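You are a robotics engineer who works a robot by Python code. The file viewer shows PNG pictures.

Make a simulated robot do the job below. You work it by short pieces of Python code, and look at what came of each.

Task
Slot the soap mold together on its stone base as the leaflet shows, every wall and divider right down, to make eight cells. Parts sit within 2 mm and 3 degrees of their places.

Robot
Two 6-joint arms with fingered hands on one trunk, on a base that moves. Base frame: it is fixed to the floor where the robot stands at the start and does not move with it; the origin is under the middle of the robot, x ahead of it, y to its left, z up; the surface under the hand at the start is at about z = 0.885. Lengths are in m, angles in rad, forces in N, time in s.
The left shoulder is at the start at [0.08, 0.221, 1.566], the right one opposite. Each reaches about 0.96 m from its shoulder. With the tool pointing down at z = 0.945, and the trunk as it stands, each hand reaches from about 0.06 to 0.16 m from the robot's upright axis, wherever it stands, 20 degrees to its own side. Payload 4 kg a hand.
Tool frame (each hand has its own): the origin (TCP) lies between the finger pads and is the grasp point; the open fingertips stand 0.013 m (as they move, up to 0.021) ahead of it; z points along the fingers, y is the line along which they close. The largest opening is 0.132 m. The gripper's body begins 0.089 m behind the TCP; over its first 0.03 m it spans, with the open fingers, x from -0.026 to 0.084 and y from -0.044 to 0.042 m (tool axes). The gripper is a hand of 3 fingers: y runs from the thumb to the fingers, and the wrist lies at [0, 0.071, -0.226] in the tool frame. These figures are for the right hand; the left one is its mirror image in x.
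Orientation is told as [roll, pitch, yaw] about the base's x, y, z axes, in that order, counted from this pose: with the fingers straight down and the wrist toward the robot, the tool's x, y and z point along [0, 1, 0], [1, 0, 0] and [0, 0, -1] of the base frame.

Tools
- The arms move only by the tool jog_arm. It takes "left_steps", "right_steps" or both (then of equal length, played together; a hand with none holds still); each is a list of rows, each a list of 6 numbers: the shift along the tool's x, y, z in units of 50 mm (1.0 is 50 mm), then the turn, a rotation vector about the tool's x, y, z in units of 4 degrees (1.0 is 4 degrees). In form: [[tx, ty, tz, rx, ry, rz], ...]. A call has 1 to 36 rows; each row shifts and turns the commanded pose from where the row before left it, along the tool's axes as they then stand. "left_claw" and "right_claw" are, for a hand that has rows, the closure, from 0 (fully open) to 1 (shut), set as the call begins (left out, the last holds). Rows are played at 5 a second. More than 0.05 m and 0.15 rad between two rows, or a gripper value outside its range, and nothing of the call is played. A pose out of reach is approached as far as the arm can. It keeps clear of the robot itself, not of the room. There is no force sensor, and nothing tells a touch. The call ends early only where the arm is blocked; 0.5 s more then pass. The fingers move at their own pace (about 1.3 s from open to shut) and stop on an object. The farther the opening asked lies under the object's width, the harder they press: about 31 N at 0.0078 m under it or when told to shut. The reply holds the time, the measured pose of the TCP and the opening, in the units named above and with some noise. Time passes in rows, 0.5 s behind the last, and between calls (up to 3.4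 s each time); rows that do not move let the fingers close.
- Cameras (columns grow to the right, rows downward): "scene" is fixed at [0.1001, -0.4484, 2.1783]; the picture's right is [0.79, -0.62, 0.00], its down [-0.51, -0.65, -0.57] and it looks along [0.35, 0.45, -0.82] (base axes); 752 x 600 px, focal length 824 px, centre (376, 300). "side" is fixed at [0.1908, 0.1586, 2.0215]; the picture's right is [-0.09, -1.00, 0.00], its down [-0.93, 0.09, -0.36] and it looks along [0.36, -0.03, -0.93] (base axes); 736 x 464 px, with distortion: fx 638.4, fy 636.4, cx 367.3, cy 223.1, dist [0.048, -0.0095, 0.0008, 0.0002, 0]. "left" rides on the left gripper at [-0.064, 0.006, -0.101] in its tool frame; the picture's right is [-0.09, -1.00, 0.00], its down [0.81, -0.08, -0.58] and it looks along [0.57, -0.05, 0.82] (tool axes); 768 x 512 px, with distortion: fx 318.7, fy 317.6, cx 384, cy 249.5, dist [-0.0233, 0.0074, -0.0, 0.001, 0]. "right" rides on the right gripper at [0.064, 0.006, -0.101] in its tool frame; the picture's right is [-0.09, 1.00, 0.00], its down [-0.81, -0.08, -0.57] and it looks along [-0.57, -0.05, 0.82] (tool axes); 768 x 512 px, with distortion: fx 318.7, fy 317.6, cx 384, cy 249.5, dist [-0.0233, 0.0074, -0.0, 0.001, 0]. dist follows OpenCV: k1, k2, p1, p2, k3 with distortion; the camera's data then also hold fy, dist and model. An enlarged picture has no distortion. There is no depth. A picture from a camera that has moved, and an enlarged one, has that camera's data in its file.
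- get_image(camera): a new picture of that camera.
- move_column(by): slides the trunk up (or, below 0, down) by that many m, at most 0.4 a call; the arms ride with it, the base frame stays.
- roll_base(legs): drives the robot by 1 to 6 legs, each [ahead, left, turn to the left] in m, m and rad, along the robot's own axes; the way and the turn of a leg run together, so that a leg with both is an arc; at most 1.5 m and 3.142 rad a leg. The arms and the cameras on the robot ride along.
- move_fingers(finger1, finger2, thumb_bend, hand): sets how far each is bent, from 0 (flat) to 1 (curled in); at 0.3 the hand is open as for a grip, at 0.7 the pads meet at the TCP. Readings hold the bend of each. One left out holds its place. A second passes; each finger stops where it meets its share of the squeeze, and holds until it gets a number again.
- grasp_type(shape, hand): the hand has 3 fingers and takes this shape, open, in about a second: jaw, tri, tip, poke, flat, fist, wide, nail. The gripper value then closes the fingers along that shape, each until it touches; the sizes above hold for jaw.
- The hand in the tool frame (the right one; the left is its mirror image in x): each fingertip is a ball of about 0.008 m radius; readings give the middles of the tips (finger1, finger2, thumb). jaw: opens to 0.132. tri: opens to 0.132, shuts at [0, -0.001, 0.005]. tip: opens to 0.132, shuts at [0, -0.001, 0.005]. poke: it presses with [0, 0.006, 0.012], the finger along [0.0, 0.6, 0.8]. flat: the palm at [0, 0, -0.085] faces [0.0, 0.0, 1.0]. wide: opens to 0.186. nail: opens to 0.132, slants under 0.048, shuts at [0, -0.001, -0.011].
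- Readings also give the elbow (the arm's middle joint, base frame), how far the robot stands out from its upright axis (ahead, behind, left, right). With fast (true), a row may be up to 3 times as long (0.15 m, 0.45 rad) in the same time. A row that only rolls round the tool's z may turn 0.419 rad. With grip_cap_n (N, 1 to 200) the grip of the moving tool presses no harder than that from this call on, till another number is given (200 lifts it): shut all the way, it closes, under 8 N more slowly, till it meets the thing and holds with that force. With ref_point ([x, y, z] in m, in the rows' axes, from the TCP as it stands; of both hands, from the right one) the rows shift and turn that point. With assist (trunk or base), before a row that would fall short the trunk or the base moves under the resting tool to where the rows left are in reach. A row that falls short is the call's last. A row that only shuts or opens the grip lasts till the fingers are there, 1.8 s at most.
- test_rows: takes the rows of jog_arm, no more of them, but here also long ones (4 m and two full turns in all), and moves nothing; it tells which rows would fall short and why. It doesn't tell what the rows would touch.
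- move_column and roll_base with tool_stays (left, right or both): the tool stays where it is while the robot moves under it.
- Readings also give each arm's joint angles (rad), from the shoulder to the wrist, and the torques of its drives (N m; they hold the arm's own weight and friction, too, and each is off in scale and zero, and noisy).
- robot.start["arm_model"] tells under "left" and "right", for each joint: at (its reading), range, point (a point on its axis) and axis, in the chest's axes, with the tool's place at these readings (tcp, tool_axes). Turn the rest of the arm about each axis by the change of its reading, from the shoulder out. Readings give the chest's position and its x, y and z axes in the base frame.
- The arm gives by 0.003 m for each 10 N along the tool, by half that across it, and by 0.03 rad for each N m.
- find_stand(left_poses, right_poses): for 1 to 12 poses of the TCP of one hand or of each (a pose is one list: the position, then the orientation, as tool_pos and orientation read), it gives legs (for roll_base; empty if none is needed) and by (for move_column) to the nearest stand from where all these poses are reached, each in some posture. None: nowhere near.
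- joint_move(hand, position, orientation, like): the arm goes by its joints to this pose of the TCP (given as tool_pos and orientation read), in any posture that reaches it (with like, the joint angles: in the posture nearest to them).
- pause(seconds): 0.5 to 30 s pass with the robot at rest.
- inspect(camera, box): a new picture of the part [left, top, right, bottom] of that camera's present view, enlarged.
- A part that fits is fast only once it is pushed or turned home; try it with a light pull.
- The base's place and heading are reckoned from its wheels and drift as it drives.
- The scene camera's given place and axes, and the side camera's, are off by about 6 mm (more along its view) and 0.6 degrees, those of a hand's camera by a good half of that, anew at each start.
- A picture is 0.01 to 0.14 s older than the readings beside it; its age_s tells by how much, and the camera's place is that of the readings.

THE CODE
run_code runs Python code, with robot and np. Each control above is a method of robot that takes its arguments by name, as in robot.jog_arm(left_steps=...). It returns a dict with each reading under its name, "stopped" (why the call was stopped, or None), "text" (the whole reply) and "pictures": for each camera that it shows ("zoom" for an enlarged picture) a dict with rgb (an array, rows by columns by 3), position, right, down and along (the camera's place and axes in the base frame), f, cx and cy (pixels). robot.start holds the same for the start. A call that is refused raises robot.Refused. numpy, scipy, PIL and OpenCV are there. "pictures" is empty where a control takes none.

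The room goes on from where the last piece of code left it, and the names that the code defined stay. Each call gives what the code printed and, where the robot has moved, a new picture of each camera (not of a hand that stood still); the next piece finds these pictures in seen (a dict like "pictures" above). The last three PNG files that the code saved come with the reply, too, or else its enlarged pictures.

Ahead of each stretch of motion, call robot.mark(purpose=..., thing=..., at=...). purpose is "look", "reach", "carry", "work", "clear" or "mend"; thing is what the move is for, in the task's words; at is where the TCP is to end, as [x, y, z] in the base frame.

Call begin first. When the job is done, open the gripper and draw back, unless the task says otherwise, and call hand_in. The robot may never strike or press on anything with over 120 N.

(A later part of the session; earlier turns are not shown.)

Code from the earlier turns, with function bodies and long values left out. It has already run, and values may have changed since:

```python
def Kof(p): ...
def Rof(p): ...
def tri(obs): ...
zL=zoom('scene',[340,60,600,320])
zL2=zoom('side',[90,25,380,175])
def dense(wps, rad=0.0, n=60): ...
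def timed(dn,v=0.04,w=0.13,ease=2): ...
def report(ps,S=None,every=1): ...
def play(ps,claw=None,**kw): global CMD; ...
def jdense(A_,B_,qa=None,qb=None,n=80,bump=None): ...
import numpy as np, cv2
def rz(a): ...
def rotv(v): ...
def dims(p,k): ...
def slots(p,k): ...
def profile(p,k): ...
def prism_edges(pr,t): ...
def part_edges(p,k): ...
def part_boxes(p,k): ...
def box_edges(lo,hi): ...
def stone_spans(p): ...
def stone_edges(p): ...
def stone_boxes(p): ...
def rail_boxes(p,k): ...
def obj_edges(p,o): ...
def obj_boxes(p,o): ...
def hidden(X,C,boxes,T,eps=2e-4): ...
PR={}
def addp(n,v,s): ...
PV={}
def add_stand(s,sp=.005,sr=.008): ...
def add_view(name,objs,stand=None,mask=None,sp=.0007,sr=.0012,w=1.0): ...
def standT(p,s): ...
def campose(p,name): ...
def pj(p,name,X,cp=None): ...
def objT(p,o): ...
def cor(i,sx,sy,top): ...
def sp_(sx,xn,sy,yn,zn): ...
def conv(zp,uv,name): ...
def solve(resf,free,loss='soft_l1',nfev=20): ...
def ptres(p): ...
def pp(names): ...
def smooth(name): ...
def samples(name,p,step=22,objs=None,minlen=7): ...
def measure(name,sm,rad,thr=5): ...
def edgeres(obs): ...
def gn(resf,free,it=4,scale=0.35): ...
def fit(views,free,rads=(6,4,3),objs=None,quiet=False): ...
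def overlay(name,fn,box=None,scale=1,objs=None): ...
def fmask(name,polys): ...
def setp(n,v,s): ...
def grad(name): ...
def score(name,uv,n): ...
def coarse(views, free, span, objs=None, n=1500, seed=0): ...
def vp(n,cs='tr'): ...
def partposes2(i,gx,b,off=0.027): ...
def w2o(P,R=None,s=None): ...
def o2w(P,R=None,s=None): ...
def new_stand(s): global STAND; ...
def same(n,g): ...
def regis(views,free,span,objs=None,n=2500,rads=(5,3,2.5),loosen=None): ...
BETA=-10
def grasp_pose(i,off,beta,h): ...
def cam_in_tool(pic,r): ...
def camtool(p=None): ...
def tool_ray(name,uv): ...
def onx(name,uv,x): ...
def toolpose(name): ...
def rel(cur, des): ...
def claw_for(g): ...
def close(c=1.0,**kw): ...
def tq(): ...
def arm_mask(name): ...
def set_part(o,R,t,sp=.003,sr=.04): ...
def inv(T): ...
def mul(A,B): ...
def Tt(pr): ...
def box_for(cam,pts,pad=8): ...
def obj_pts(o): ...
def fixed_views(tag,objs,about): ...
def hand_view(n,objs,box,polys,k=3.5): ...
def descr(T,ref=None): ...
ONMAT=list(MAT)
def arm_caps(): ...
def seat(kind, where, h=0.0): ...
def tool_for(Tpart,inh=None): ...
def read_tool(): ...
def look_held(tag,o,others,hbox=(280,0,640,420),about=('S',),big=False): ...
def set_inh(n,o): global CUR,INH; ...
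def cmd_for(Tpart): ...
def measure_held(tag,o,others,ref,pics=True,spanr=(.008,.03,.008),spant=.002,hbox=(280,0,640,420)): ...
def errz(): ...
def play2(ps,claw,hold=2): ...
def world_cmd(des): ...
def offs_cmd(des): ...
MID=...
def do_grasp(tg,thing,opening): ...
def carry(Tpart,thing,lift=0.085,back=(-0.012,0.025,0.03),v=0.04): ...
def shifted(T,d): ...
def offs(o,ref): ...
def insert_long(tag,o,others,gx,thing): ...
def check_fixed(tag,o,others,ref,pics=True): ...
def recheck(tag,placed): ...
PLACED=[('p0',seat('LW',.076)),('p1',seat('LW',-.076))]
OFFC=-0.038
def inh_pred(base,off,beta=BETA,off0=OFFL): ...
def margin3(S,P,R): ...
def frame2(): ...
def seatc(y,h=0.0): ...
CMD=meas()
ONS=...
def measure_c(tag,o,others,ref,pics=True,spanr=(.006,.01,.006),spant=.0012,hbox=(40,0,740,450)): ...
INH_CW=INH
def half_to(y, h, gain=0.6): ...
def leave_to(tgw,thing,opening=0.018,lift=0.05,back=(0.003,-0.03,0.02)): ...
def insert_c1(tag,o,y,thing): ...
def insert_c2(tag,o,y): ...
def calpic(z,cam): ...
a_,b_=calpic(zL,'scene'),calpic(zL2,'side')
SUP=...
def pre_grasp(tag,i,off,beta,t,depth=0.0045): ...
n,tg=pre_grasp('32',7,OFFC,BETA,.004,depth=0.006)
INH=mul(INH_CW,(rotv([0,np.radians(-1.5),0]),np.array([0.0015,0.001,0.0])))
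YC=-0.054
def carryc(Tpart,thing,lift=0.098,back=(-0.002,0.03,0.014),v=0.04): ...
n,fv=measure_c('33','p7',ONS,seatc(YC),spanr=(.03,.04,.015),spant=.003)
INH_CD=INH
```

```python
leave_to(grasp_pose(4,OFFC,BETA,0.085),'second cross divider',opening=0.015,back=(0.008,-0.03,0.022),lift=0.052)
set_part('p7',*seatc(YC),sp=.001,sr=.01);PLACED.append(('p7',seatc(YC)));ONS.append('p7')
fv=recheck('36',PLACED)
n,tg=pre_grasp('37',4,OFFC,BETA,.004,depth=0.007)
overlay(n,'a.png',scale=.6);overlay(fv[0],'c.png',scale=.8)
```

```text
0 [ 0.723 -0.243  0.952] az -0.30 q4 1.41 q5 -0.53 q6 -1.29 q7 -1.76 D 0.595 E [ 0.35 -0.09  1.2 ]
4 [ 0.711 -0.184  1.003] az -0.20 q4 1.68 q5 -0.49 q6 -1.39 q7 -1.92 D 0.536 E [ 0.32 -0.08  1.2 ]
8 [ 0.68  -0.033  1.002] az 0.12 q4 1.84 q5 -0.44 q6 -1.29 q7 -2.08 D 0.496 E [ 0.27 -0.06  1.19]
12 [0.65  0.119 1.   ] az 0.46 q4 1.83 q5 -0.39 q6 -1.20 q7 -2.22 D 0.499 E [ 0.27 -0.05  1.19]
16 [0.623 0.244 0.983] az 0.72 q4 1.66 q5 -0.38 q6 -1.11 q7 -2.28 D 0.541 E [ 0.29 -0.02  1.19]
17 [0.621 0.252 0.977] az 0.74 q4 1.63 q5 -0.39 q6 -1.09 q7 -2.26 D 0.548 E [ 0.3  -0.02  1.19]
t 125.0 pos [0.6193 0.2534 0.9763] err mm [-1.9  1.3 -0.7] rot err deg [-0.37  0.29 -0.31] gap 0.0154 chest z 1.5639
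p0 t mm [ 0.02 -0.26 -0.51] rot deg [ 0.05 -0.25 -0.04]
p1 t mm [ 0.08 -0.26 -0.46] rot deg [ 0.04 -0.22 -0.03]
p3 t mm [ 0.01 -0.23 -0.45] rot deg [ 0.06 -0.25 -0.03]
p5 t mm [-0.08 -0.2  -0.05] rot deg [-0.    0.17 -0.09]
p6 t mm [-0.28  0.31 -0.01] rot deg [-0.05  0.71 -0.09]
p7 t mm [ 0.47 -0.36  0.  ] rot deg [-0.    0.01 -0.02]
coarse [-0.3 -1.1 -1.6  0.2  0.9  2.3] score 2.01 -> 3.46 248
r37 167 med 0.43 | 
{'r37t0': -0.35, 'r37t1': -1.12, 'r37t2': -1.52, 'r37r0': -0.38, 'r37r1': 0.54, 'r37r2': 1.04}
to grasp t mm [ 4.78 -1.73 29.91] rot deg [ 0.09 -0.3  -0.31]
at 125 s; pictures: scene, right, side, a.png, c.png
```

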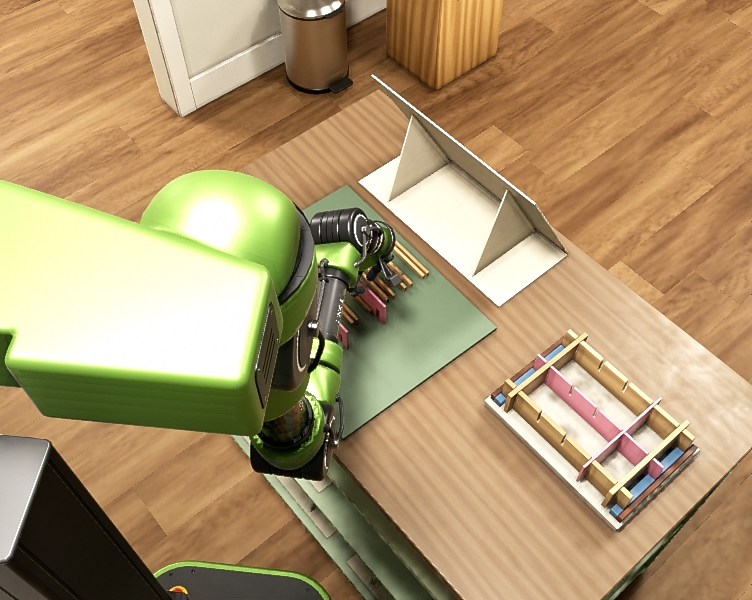

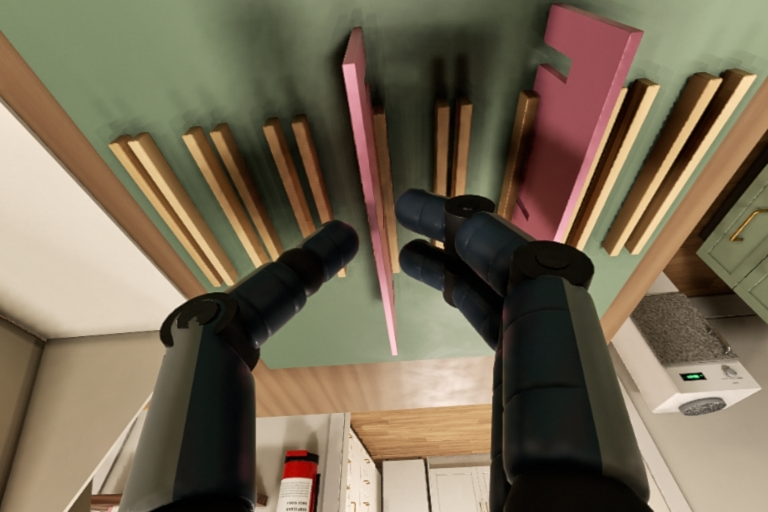

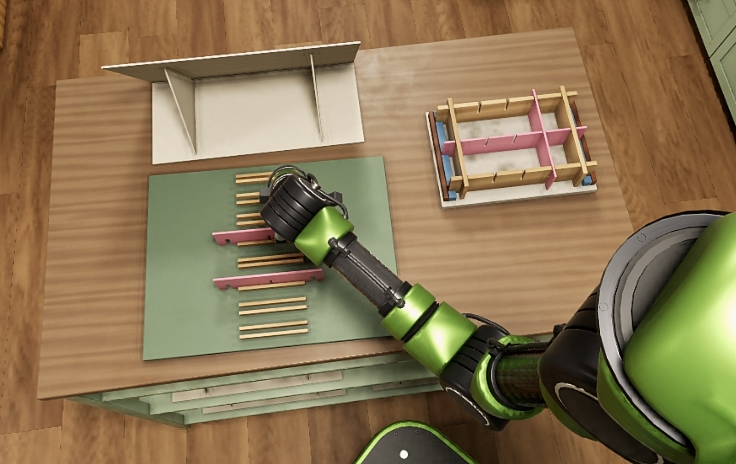

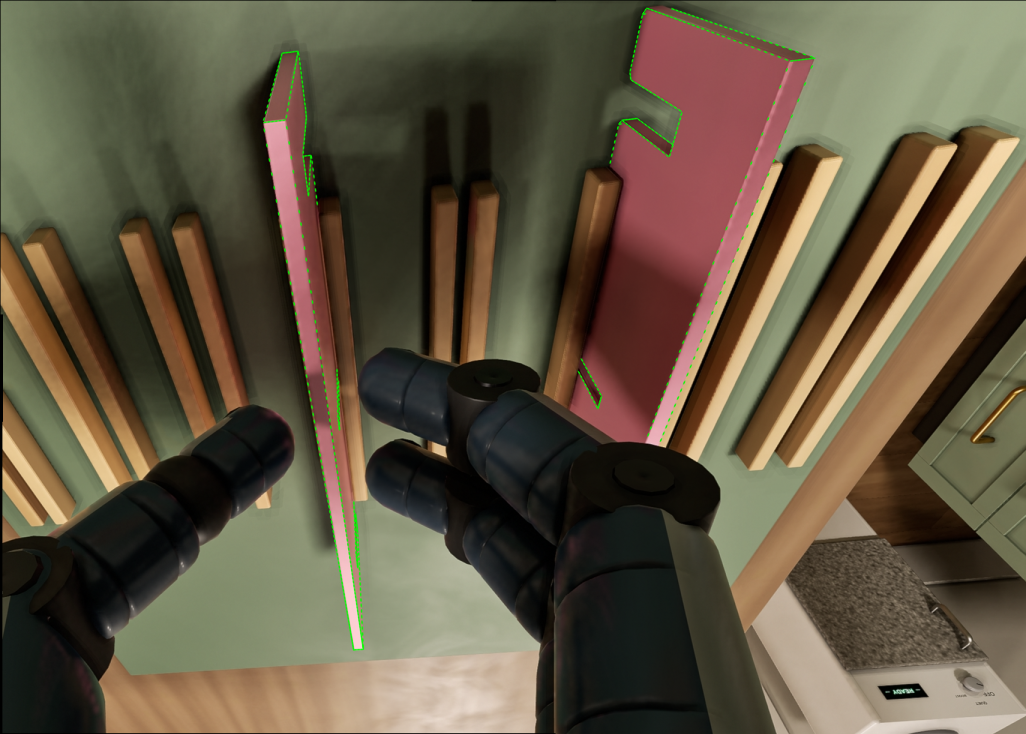

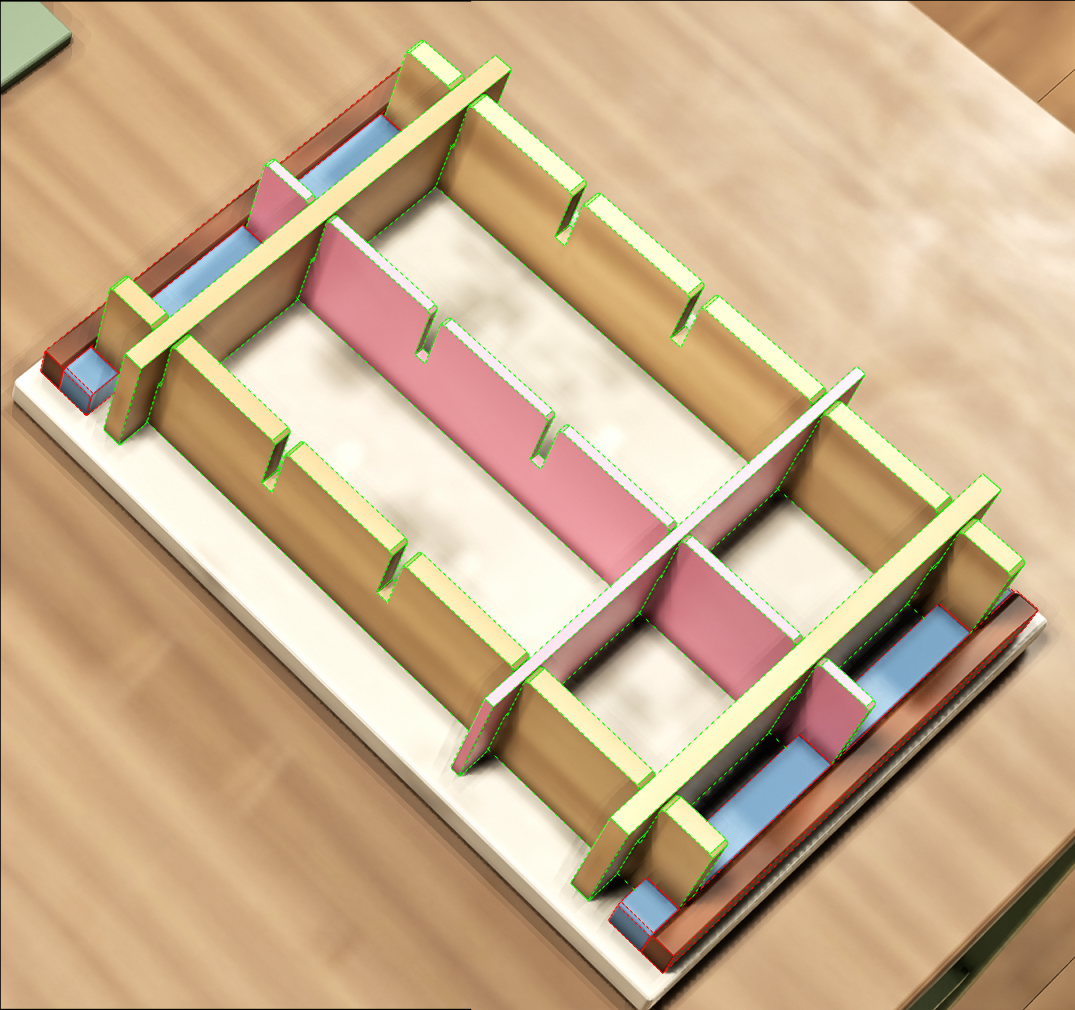

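```python
S2b=shifted(objT(PV,'S'),[-0.00015,0,-0.00045])
do_grasp(tg,'second cross divider',0.015)
INH=INH_CD;ONMAT.remove('m4');YC=-0.00025
carryc(seatc(YC,0.070),'second cross divider')
n,fv=measure_c('38','p4',ONS,seatc(YC),spanr=(.02,.03,.012),spant=.003)
```

```text
t 126.4 pos [0.6212 0.2536 0.9449] err mm [-1.7  1.1 -1.8] rot err deg [-0.44  0.03 -0.09] gap 0.0154 chest z 1.5639
[[0.0115, 0.0159, 0.0059], [-0.012, 0.0161, 0.0049], [0.0001, -0.0158, 0.004]] [ 0.15  9.01  0.64  8.11 -0.08  0.42 -0.1 ]
t 127.8 pos [0.6207 0.2537 0.9446] gap 0.001 [[0.0121, 0.0076, 0.0045], [-0.0126, 0.0076, 0.0053], [-0.0004, -0.0064, 0.0019]]
[ 0.89  9.79  0.47  9.15 -0.06  0.45 -0.17]
0 [0.623 0.253 0.947] az 0.73 q4 1.54 q5 -0.40 q6 -1.00 q7 -2.23 D 0.568 E [ 0.29 -0.02  1.19]
4 [0.625 0.242 1.038] az 0.71 q4 1.80 q5 -0.37 q6 -1.26 q7 -2.32 D 0.506 E [ 0.3  -0.02  1.19]
8 [0.655 0.116 1.042] az 0.47 q4 1.91 q5 -0.46 q6 -1.38 q7 -2.12 D 0.476 E [ 0.28 -0.04  1.19]
12 [ 0.684 -0.01   1.039] az 0.19 q4 1.90 q5 -0.51 q6 -1.48 q7 -1.95 D 0.481 E [ 0.29 -0.05  1.19]
16 [ 0.713 -0.137  1.037] az -0.08 q4 1.75 q5 -0.55 q6 -1.58 q7 -1.78 D 0.518 E [ 0.33 -0.07  1.2 ]
19 [ 0.721 -0.189  1.022] az -0.19 q4 1.66 q5 -0.54 q6 -1.53 q7 -1.78 D 0.541 E [ 0.34 -0.08  1.2 ]
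clear of the leaflet stand 0.093
t 132.2 pos [ 0.7213 -0.1879  1.0218] err mm [ 0.8  1.5 -0.6] rot err deg [0.11 0.15 0.04] gap 0.0011 chest z 1.5648
[[0.0121, 0.0076, 0.0045], [-0.0126, 0.0076, 0.0053], [-0.0004, -0.0064, 0.0019]] [ 0.05 10.33  0.6   8.34 -0.23  0.22 -0.08] [0.977, 0.166, 0.0, 1.66, -0.539, -1.529, -1.782]
coarse [-1.7 -0.1 -0.5  0.  -1.1  0.3] score 2.09 -> 3.45 999
r38 672 med 0.38 | 
coarse [-0.1  1.5 -0.   7.4  8.2 -0.7] score 1.26 -> 3.69 170
coarse [-0.  -0.1  0.  -1.   0.1 -0.2] score 3.68 -> 3.71 167
r38 75 med 0.32 | sc38 37 med 0.33 | sd38 1 med 1.38 | 
POSE t mm [-2.68 -1.18 68.58] rot deg [-0.58  0.57  0.01] sd [0.37, 0.16, 0.52, 2.85, 3.88, 0.85]
{'r38t0': -1.51, 'r38t1': -0.15, 'r38t2': -0.39, 'r38r0': 0.5, 'r38r1': 0.11, 'r38r2': 0.19}
in-hand change t mm [-1.47 -0.03  0.09] rot deg [-0.42  0.43 -0.04]
at 132 s; pictures: scene, right, side, a.png, b.png, c.png
```

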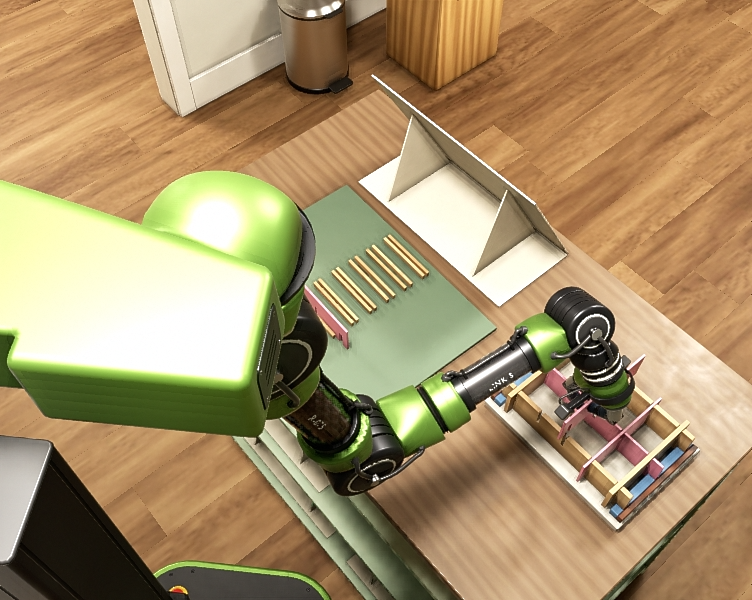

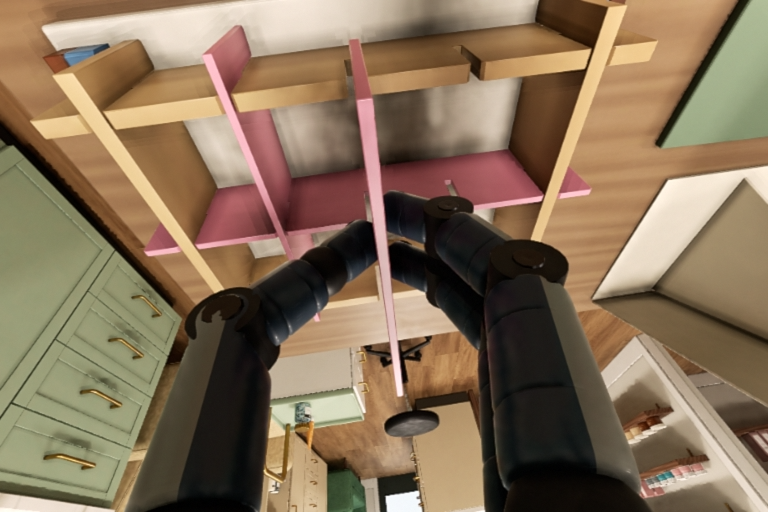

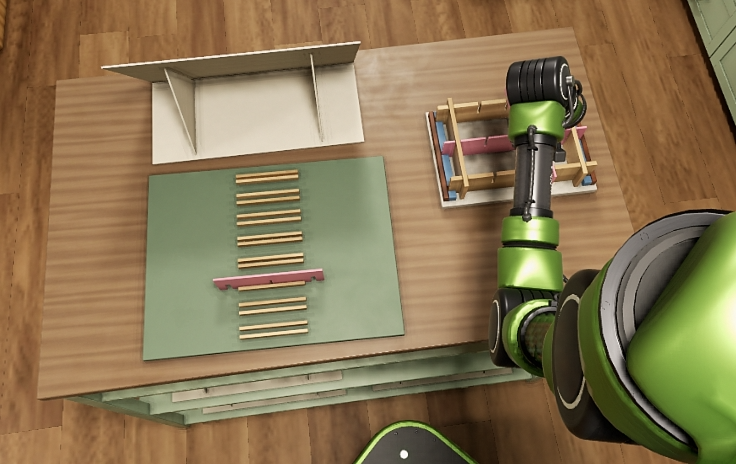

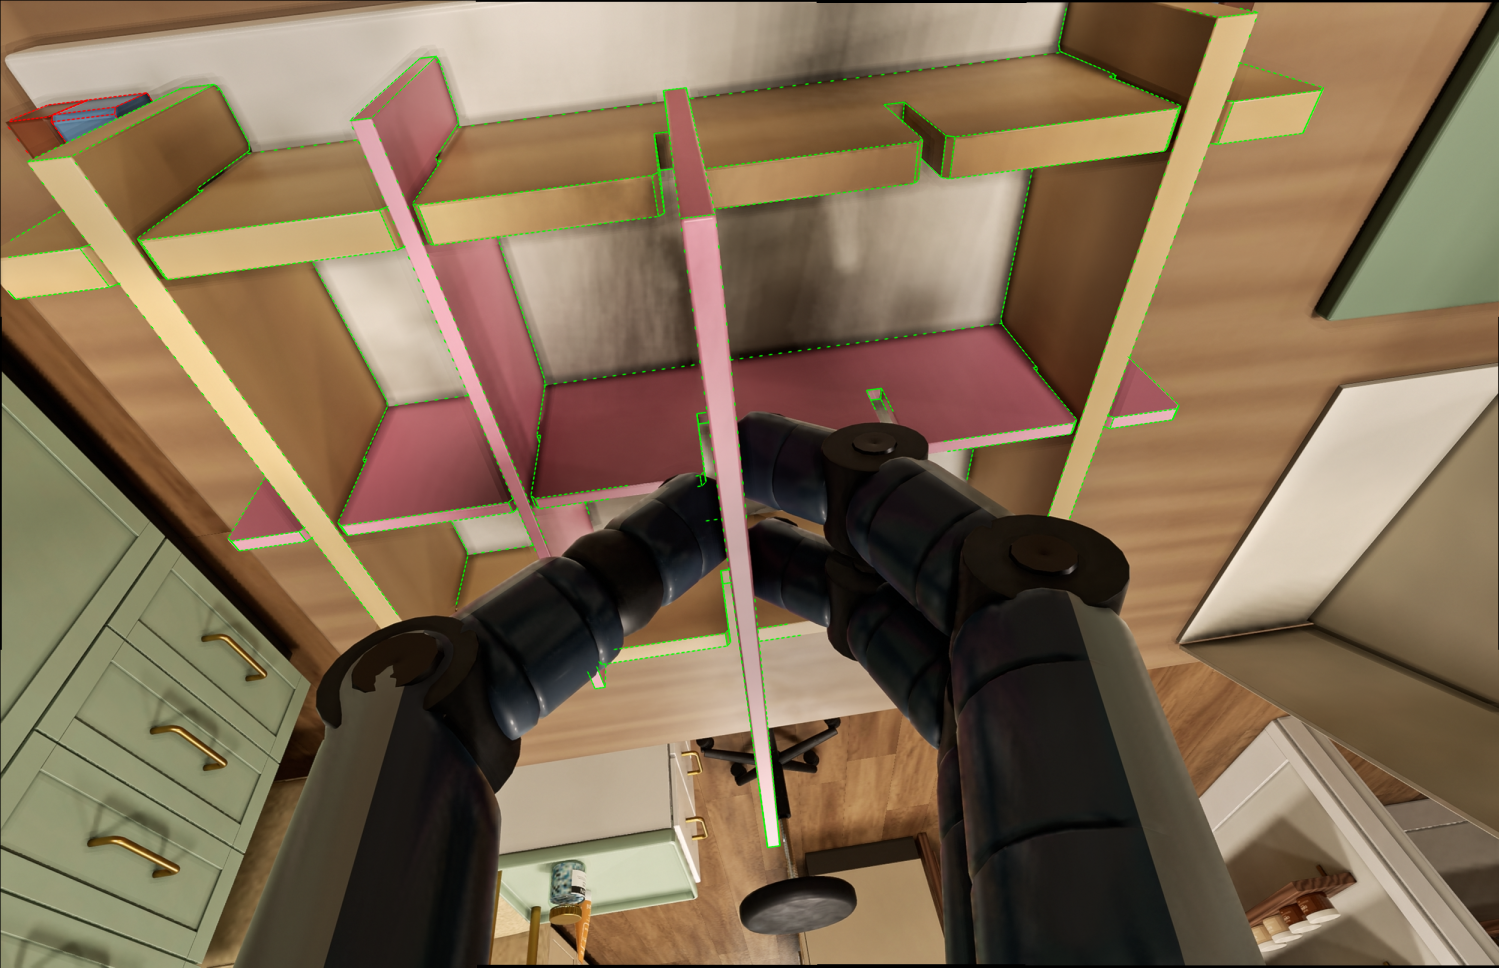

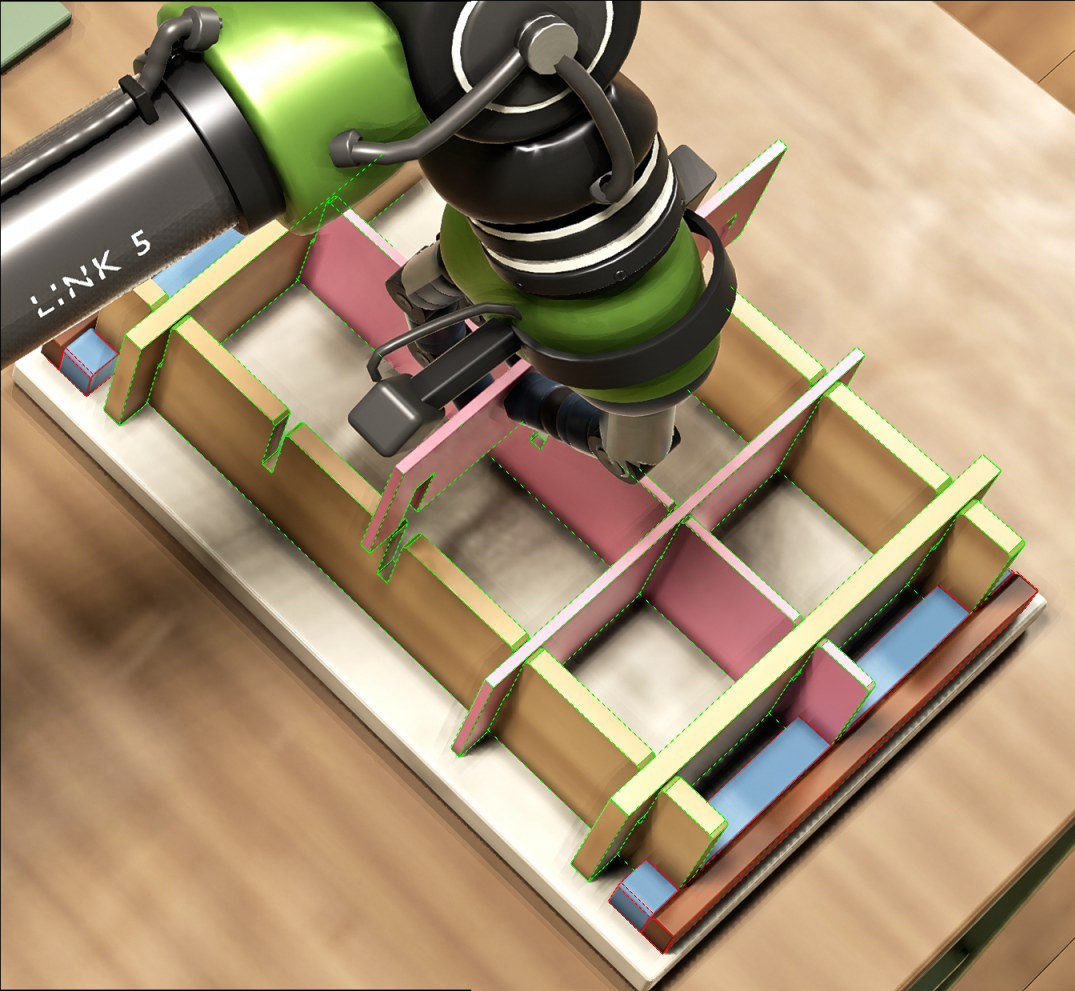

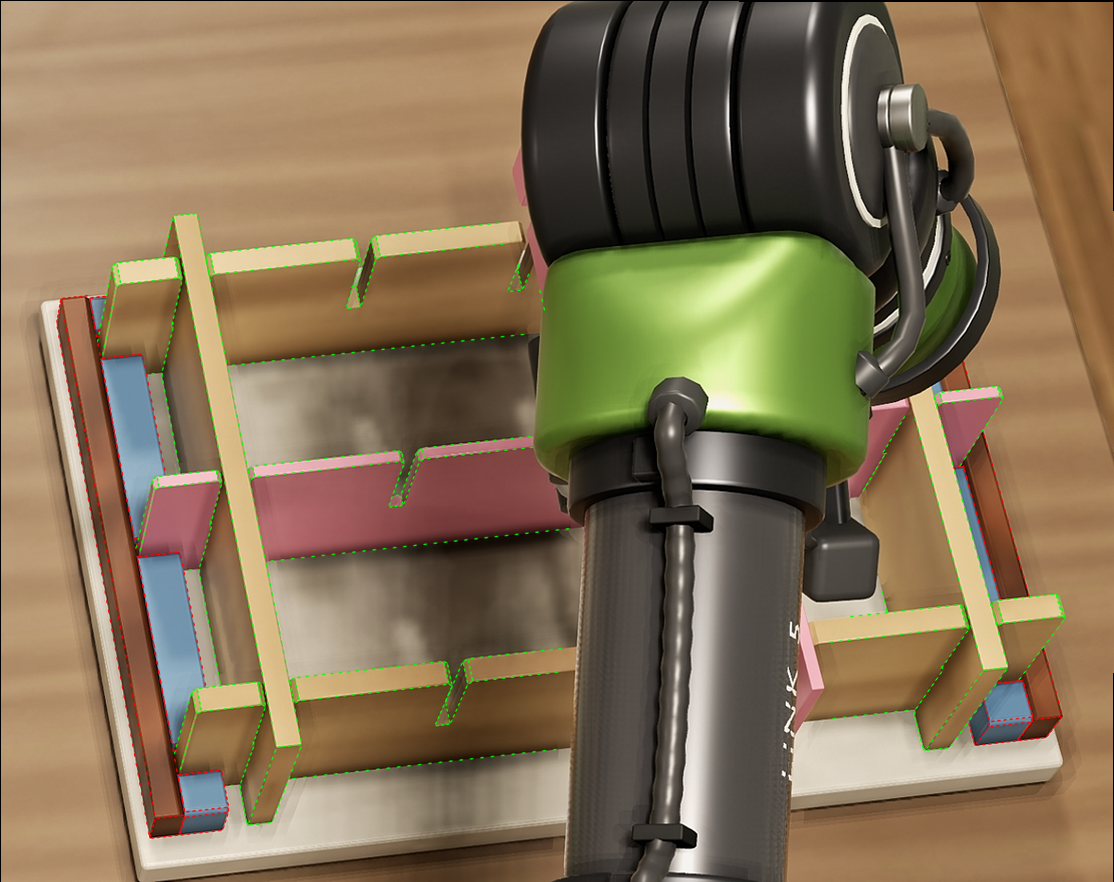

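```python
INH_CD2=INH
if insert_c1('39','p4',YC,'second cross divider'): insert_c2('40','p4',YC)
```

```text
t 134.2 pos [ 0.7202 -0.1906  1.0067] err mm [-1.1  0.9 -0.8] rot err deg [-0.06  0.15 -0.01] gap 0.001 chest z 1.5648
[ 0.33  9.73  0.48  8.49 -0.18  0.03 -0.11]
t 135.3 pos [ 0.7211 -0.19    0.9866] err mm [-0.2  1.6 -1.4] rot err deg [-0.12  0.21  0.05] gap 0.001 chest z 1.5648
[ 0.74 10.71  0.67  8.21 -0.17  0.24 -0.07]
coarse [-1.4 -0.4 -0.4  1.7 -0.5  0.6] score 2.03 -> 3.47 1016
r39 679 med 0.51 | 
coarse [-0.   0.2 -0.2  3.2  2.2  0.7] score 3.62 -> 3.68 160
coarse [ 0.2 -0.  -0.3  0.7 -1.2 -0.5] score 3.68 -> 3.69 155
r39 73 med 0.41 | sc39 35 med 0.37 | 
POSE t mm [ 0.2  -0.87 34.19] rot deg [-0.05  0.1  -0.04] sd [0.41, 0.19, 0.53, 3.27, 4.13, 0.87]
{'r39t0': -1.47, 'r39t1': -0.2, 'r39t2': -0.37, 'r39r0': 0.33, 'r39r1': -1.14, 'r39r2': 0.75}
in-hand change t mm [-0.07 -0.13  0.16] rot deg [-0.05  0.23 -0.05]
t 136.4 pos [ 0.72   -0.1908  0.9762] err mm [-2.2  0.5 -0.6] rot err deg [-0.    0.18  0.08] gap 0.001 chest z 1.5648
[ 0.56 11.14  0.69  8.21 -0.33  0.28 -0.05]
t 137.7 pos [ 0.7208 -0.1901  0.9529] err mm [-1.4  1.2  0.6] rot err deg [-0.    0.18  0.08] gap 0.0009 chest z 1.5644
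[ 0.74 10.31  0.36  7.32 -0.46  0.37 -0.04]
coarse [-0.7 -0.6  0.6  3.1 -0.1 -0.2] score 2.27 -> 3.43 1068
r40 714 med 0.49 | 
coarse [-0.3 -0.2  0.5 -3.2  3.3 -0.4] score 3.59 -> 3.64 144
coarse [ 0.1  0.1 -0.1  0.9 -3.   0.5] score 3.64 -> 3.66 147
r40 72 med 0.34 | sc40 24 med 0.34 | 
POSE t mm [ 0.47 -0.02  0.08] rot deg [ 0.   -0.06 -0.01] sd [0.4, 0.21, 0.55, 3.56, 4.08, 1.01]
{'r40t0': -0.64, 'r40t1': -0.46, 'r40t2': 0.59, 'r40r0': 2.79, 'r40r1': 0.21, 'r40r2': -0.47}
in-hand change t mm [ 0.14  0.   -0.14] rot deg [-0.04 -0.11  0.  ]
at 138 s; pictures: scene, right, side, a.png, b.png, c.png
```

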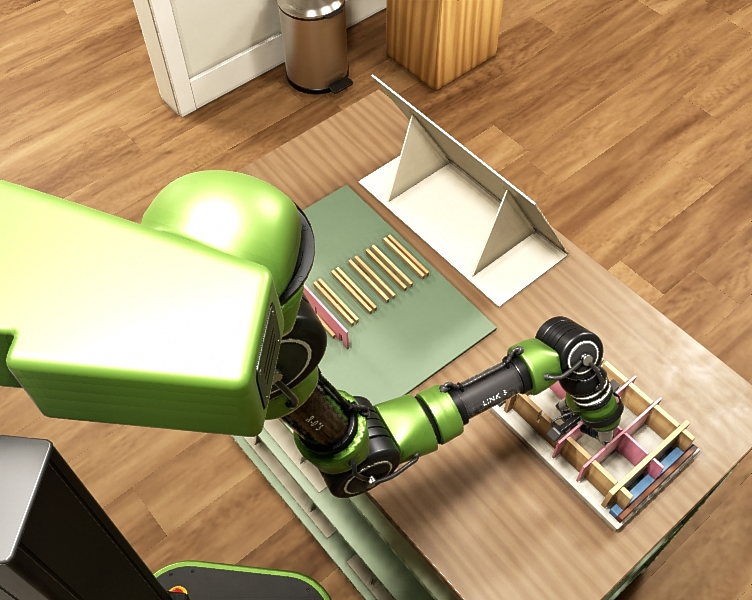

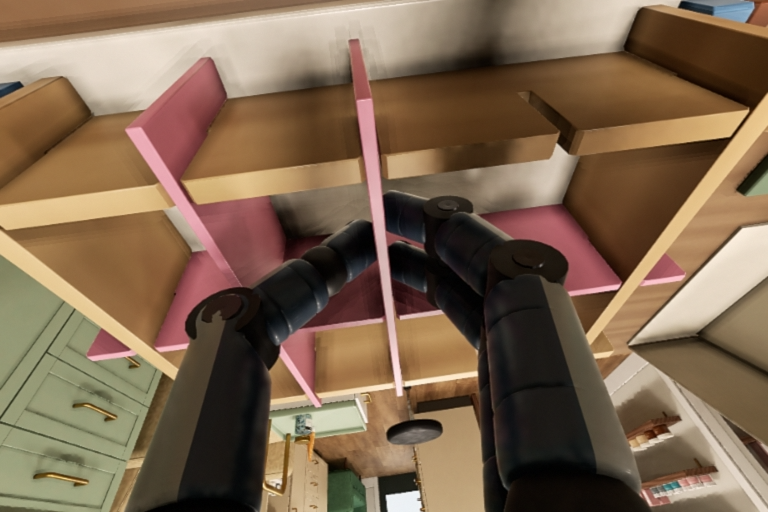

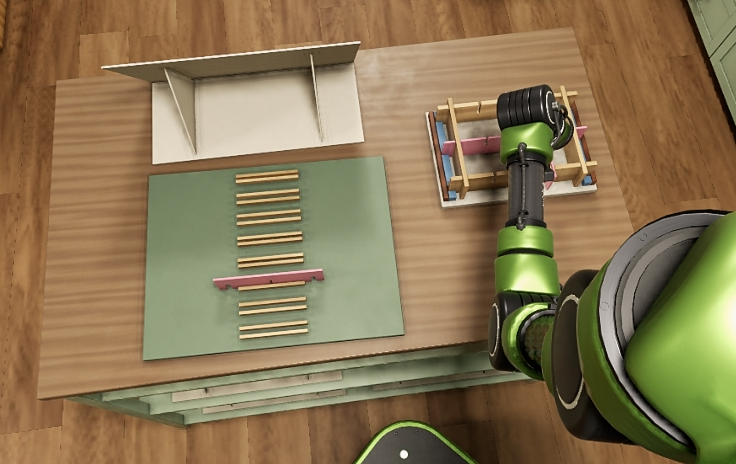

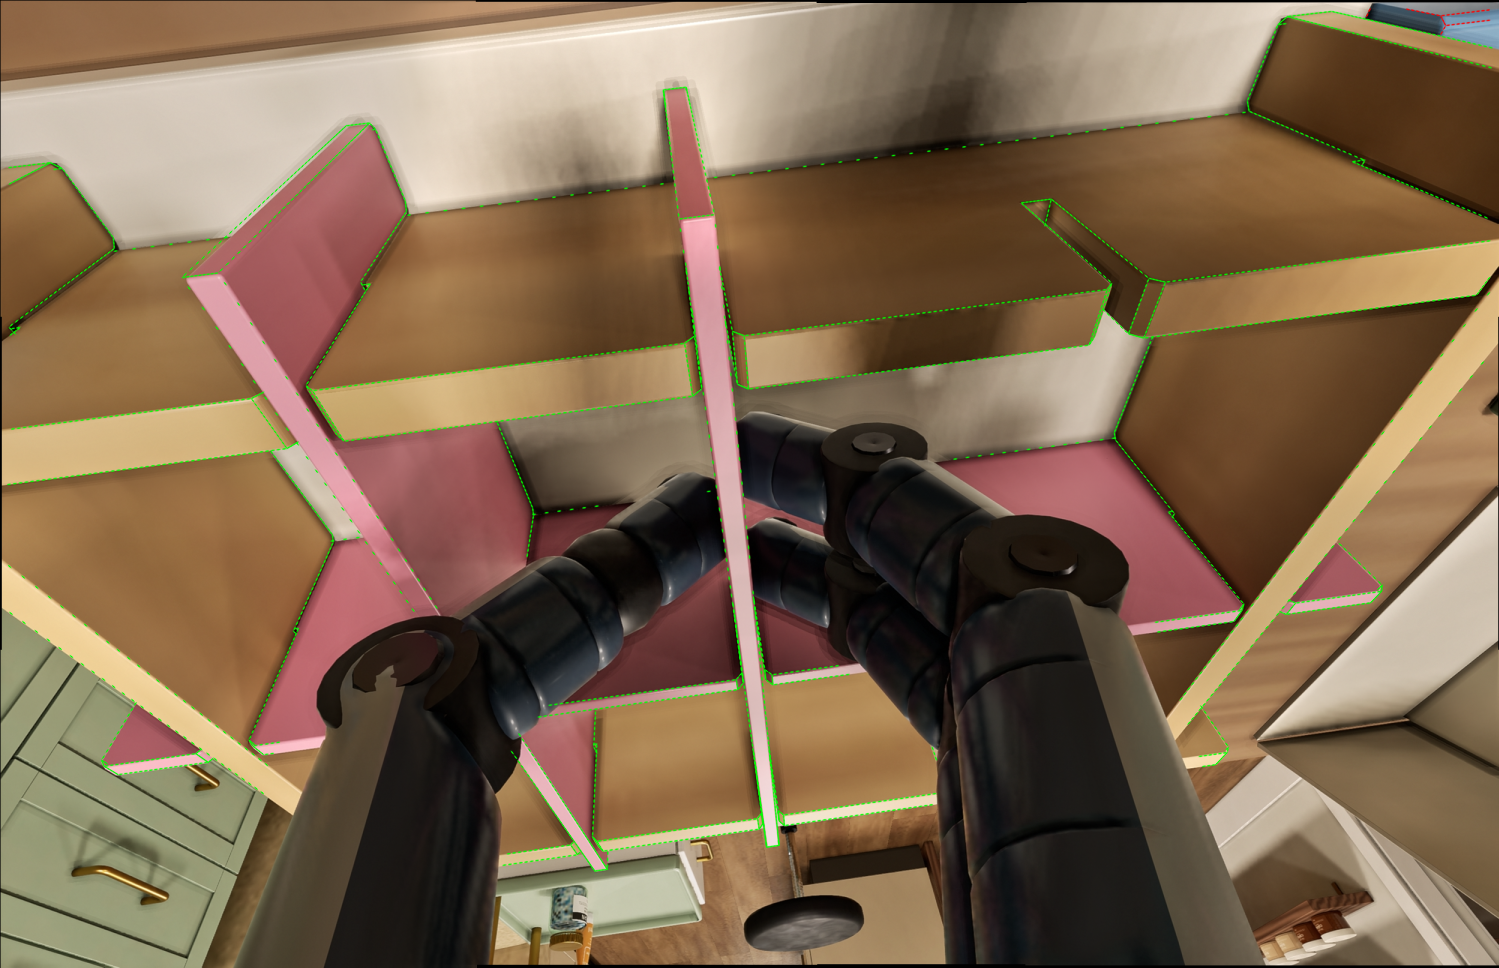

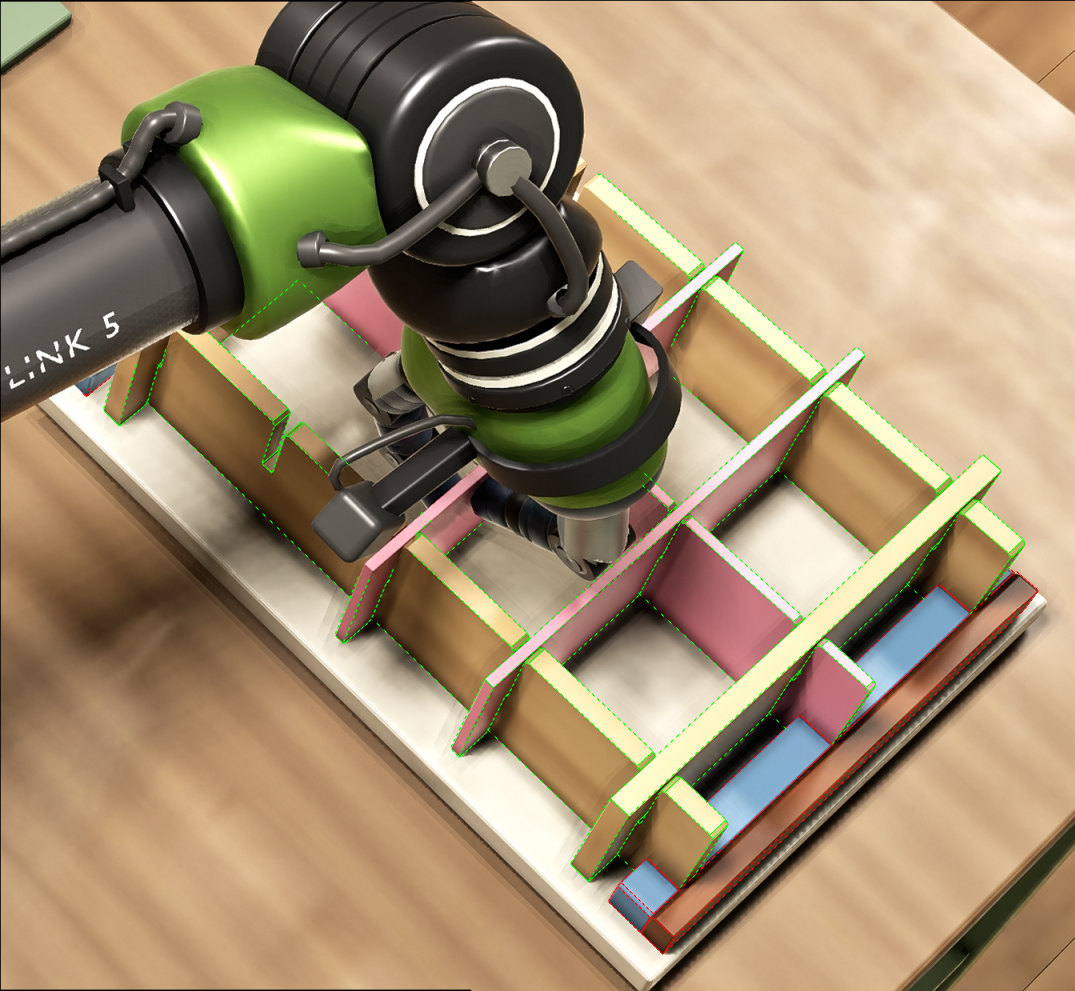

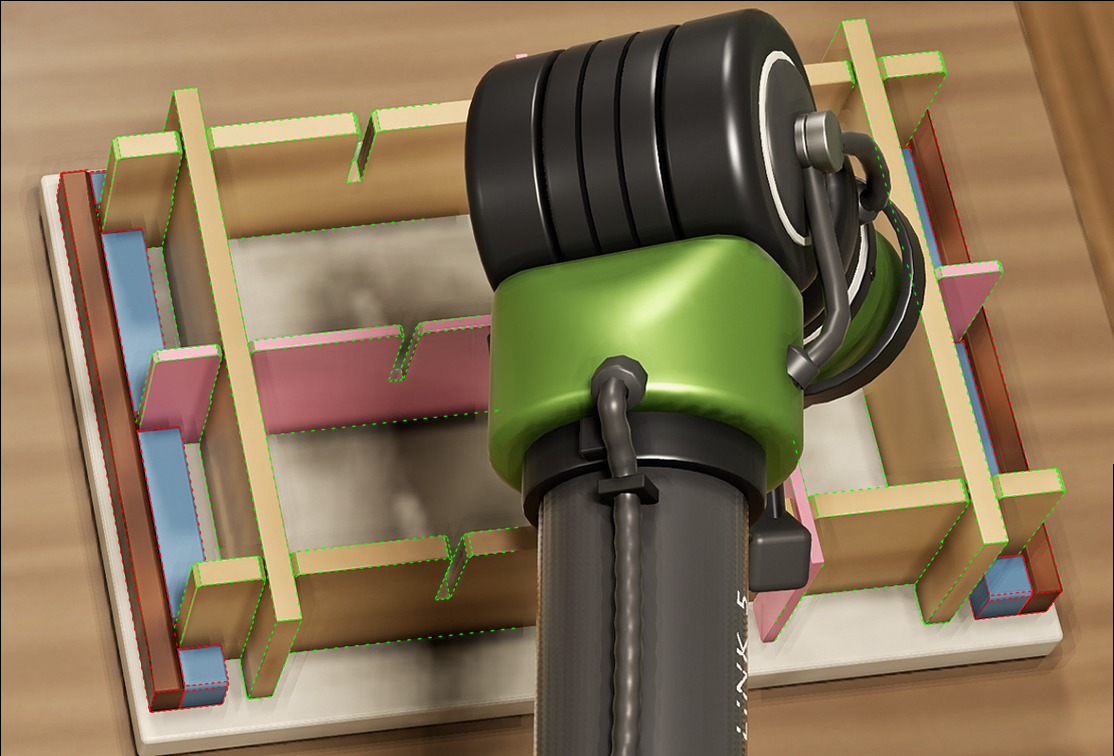

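```python
leave_to(grasp_pose(2,OFFC,BETA,0.085),'last cross divider',opening=0.015,back=(0.012,-0.03,0.022),lift=0.052)
set_part('p4',*seatc(0),sp=.001,sr=.01);PLACED.append(('p4',seatc(0)));ONS.append('p4')
fv=recheck('41',PLACED)
n,tg=pre_grasp('42',2,OFFC,BETA,.004,depth=0.007)
overlay(n,'a.png',scale=.6);overlay(fv[1],'c.png',scale=.9)
```

```text
0 [ 0.722 -0.191  0.952] az -0.19 q4 1.47 q5 -0.57 q6 -1.35 q7 -1.66 D 0.583 E [ 0.34 -0.08  1.2 ]
4 [ 0.7   -0.138  1.004] az -0.09 q4 1.74 q5 -0.53 q6 -1.43 q7 -1.83 D 0.521 E [ 0.3  -0.06  1.19]
8 [ 0.643 -0.003  1.002] az 0.22 q4 1.93 q5 -0.49 q6 -1.32 q7 -1.99 D 0.472 E [ 0.24 -0.06  1.19]
12 [0.586 0.131 1.   ] az 0.59 q4 1.96 q5 -0.46 q6 -1.25 q7 -2.10 D 0.463 E [ 0.22 -0.08  1.19]
16 [0.539 0.245 0.983] az 0.88 q4 1.83 q5 -0.47 q6 -1.18 q7 -2.13 D 0.498 E [ 0.25 -0.06  1.19]
17 [0.535 0.253 0.977] az 0.90 q4 1.80 q5 -0.48 q6 -1.18 q7 -2.10 D 0.505 E [ 0.25 -0.06  1.19]
t 142.9 pos [0.5347 0.2531 0.9751] err mm [-0.5  0.  -1.9] rot err deg [-0.08  0.23 -0.26] gap 0.0143 chest z 1.5647
p0 t mm [ 0.05 -0.32 -0.51] rot deg [ 0.07 -0.25 -0.02]
p1 t mm [ 0.11 -0.37 -0.47] rot deg [ 0.07 -0.19 -0.02]
p3 t mm [ 0.08 -0.35 -0.51] rot deg [ 0.07 -0.24 -0.02]
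p5 t mm [-0.03 -0.14 -0.06] rot deg [ 0.01  0.25 -0.05]
p6 t mm [-0.24  0.27 -0.02] rot deg [-0.03  0.78 -0.06]
p7 t mm [ 0.45 -0.16 -0.  ] rot deg [-0.01  0.03 -0.04]
p4 t mm [0.68 0.05 0.01] rot deg [-0.03  0.01  0.01]
coarse [-1.5 -1.8  2.7  3.  -1.   0.7] score 1.60 -> 3.36 149
r42 93 med 0.59 | 
{'r42t0': -1.65, 'r42t1': -1.79, 'r42t2': 2.67, 'r42r0': 3.13, 'r42r1': -1.2, 'r42r2': -0.04}
to grasp t mm [ 4.52 -1.46 32.96] rot deg [ 0.3   0.11 -0.18]
at 143 s; pictures: scene, right, side, a.png, c.png
```

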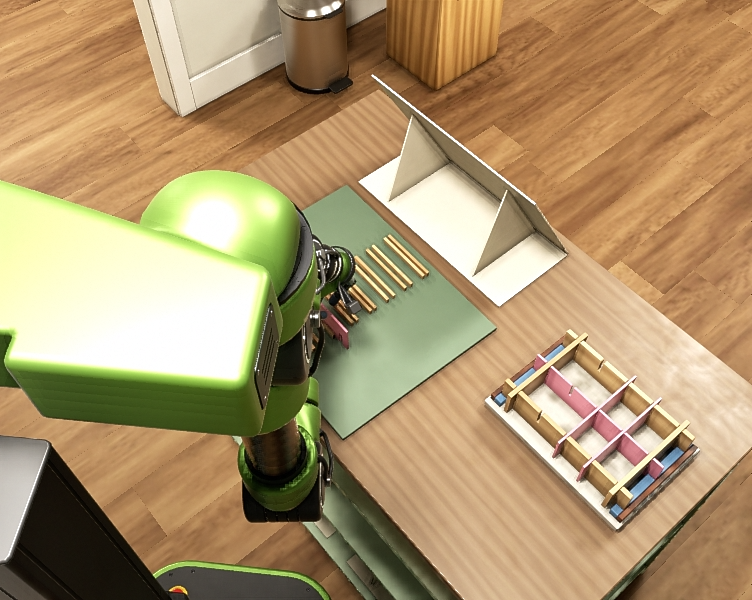

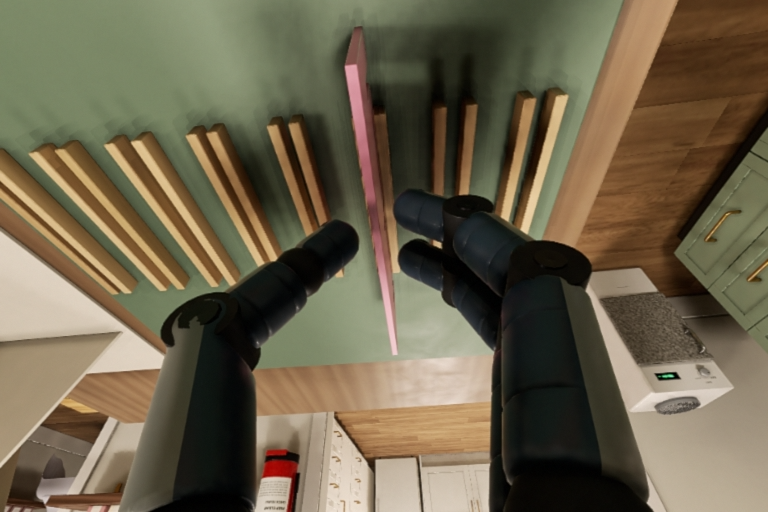

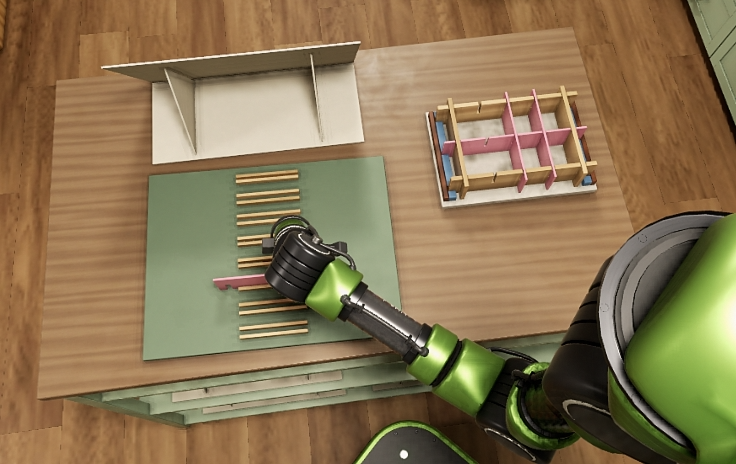

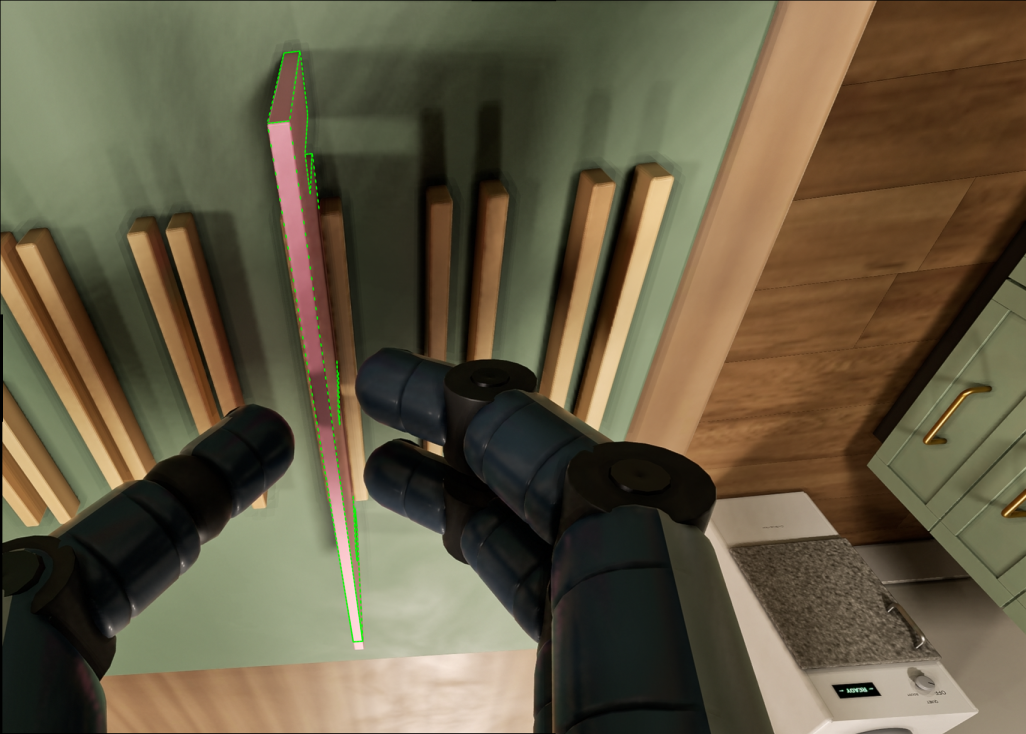

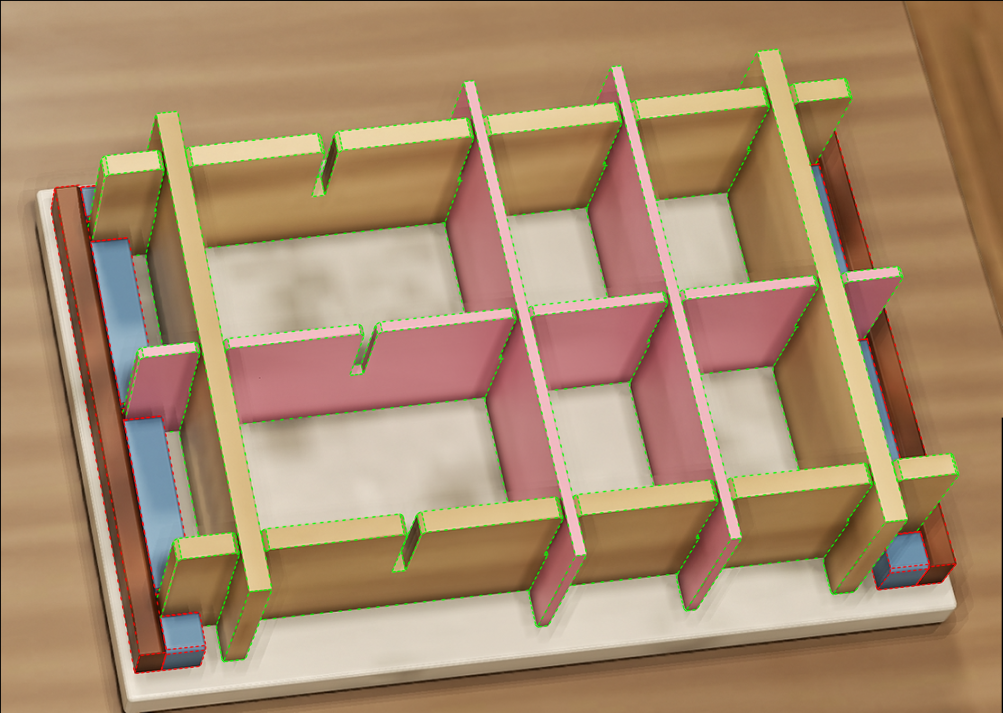

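```python
n='r42'
for k,v in zip(vp(n),[-.0012,-.001,-.0008,0,0,0]): PV[k]=v
def far_res(p):
    R,t=objT(p,'m2');X=np.array([[0,.095,.06],[0,-.095,.06]])@R.T+t
    return ((pj(p,n,X)[0]-np.array([[359,648.5],[279,122]])/0.6)/1.0).ravel()
sv={k:PR[k] for k in vp(n)}
for k in vp(n): PR[k]=(0,.002)
solve(far_res,vp(n),loss=None);pp(vp(n))
fit([n],vp(n),rads=(5,3,2.5));PR.update(sv);pp(vp(n))
cur=toolpose(n);g=grasp_pose(2,OFFC,BETA,0.06-0.007);g=(g[0]+g[1]@[0,0.0005,0],g[1])
print('to grasp',descr(Tt(g),Tt(cur)));tg=rel(cur,g)
overlay(n,'a.png',box=(300,0,900,1150))
```

```text
{'r42t0': -1.1, 'r42t1': -0.97, 'r42t2': 0.12, 'r42r0': 0.01, 'r42r1': 0.12, 'r42r2': -0.09}
r42 97 med 0.48 | 
{'r42t0': -1.18, 'r42t1': -0.68, 'r42t2': -0.31, 'r42r0': -0.17, 'r42r1': 0.26, 'r42r2': -0.37}
to grasp t mm [ 4.66 -1.12 29.61] rot deg [ 0.37 -0.08 -0.21]
at 143 s; pictures: a.png
```

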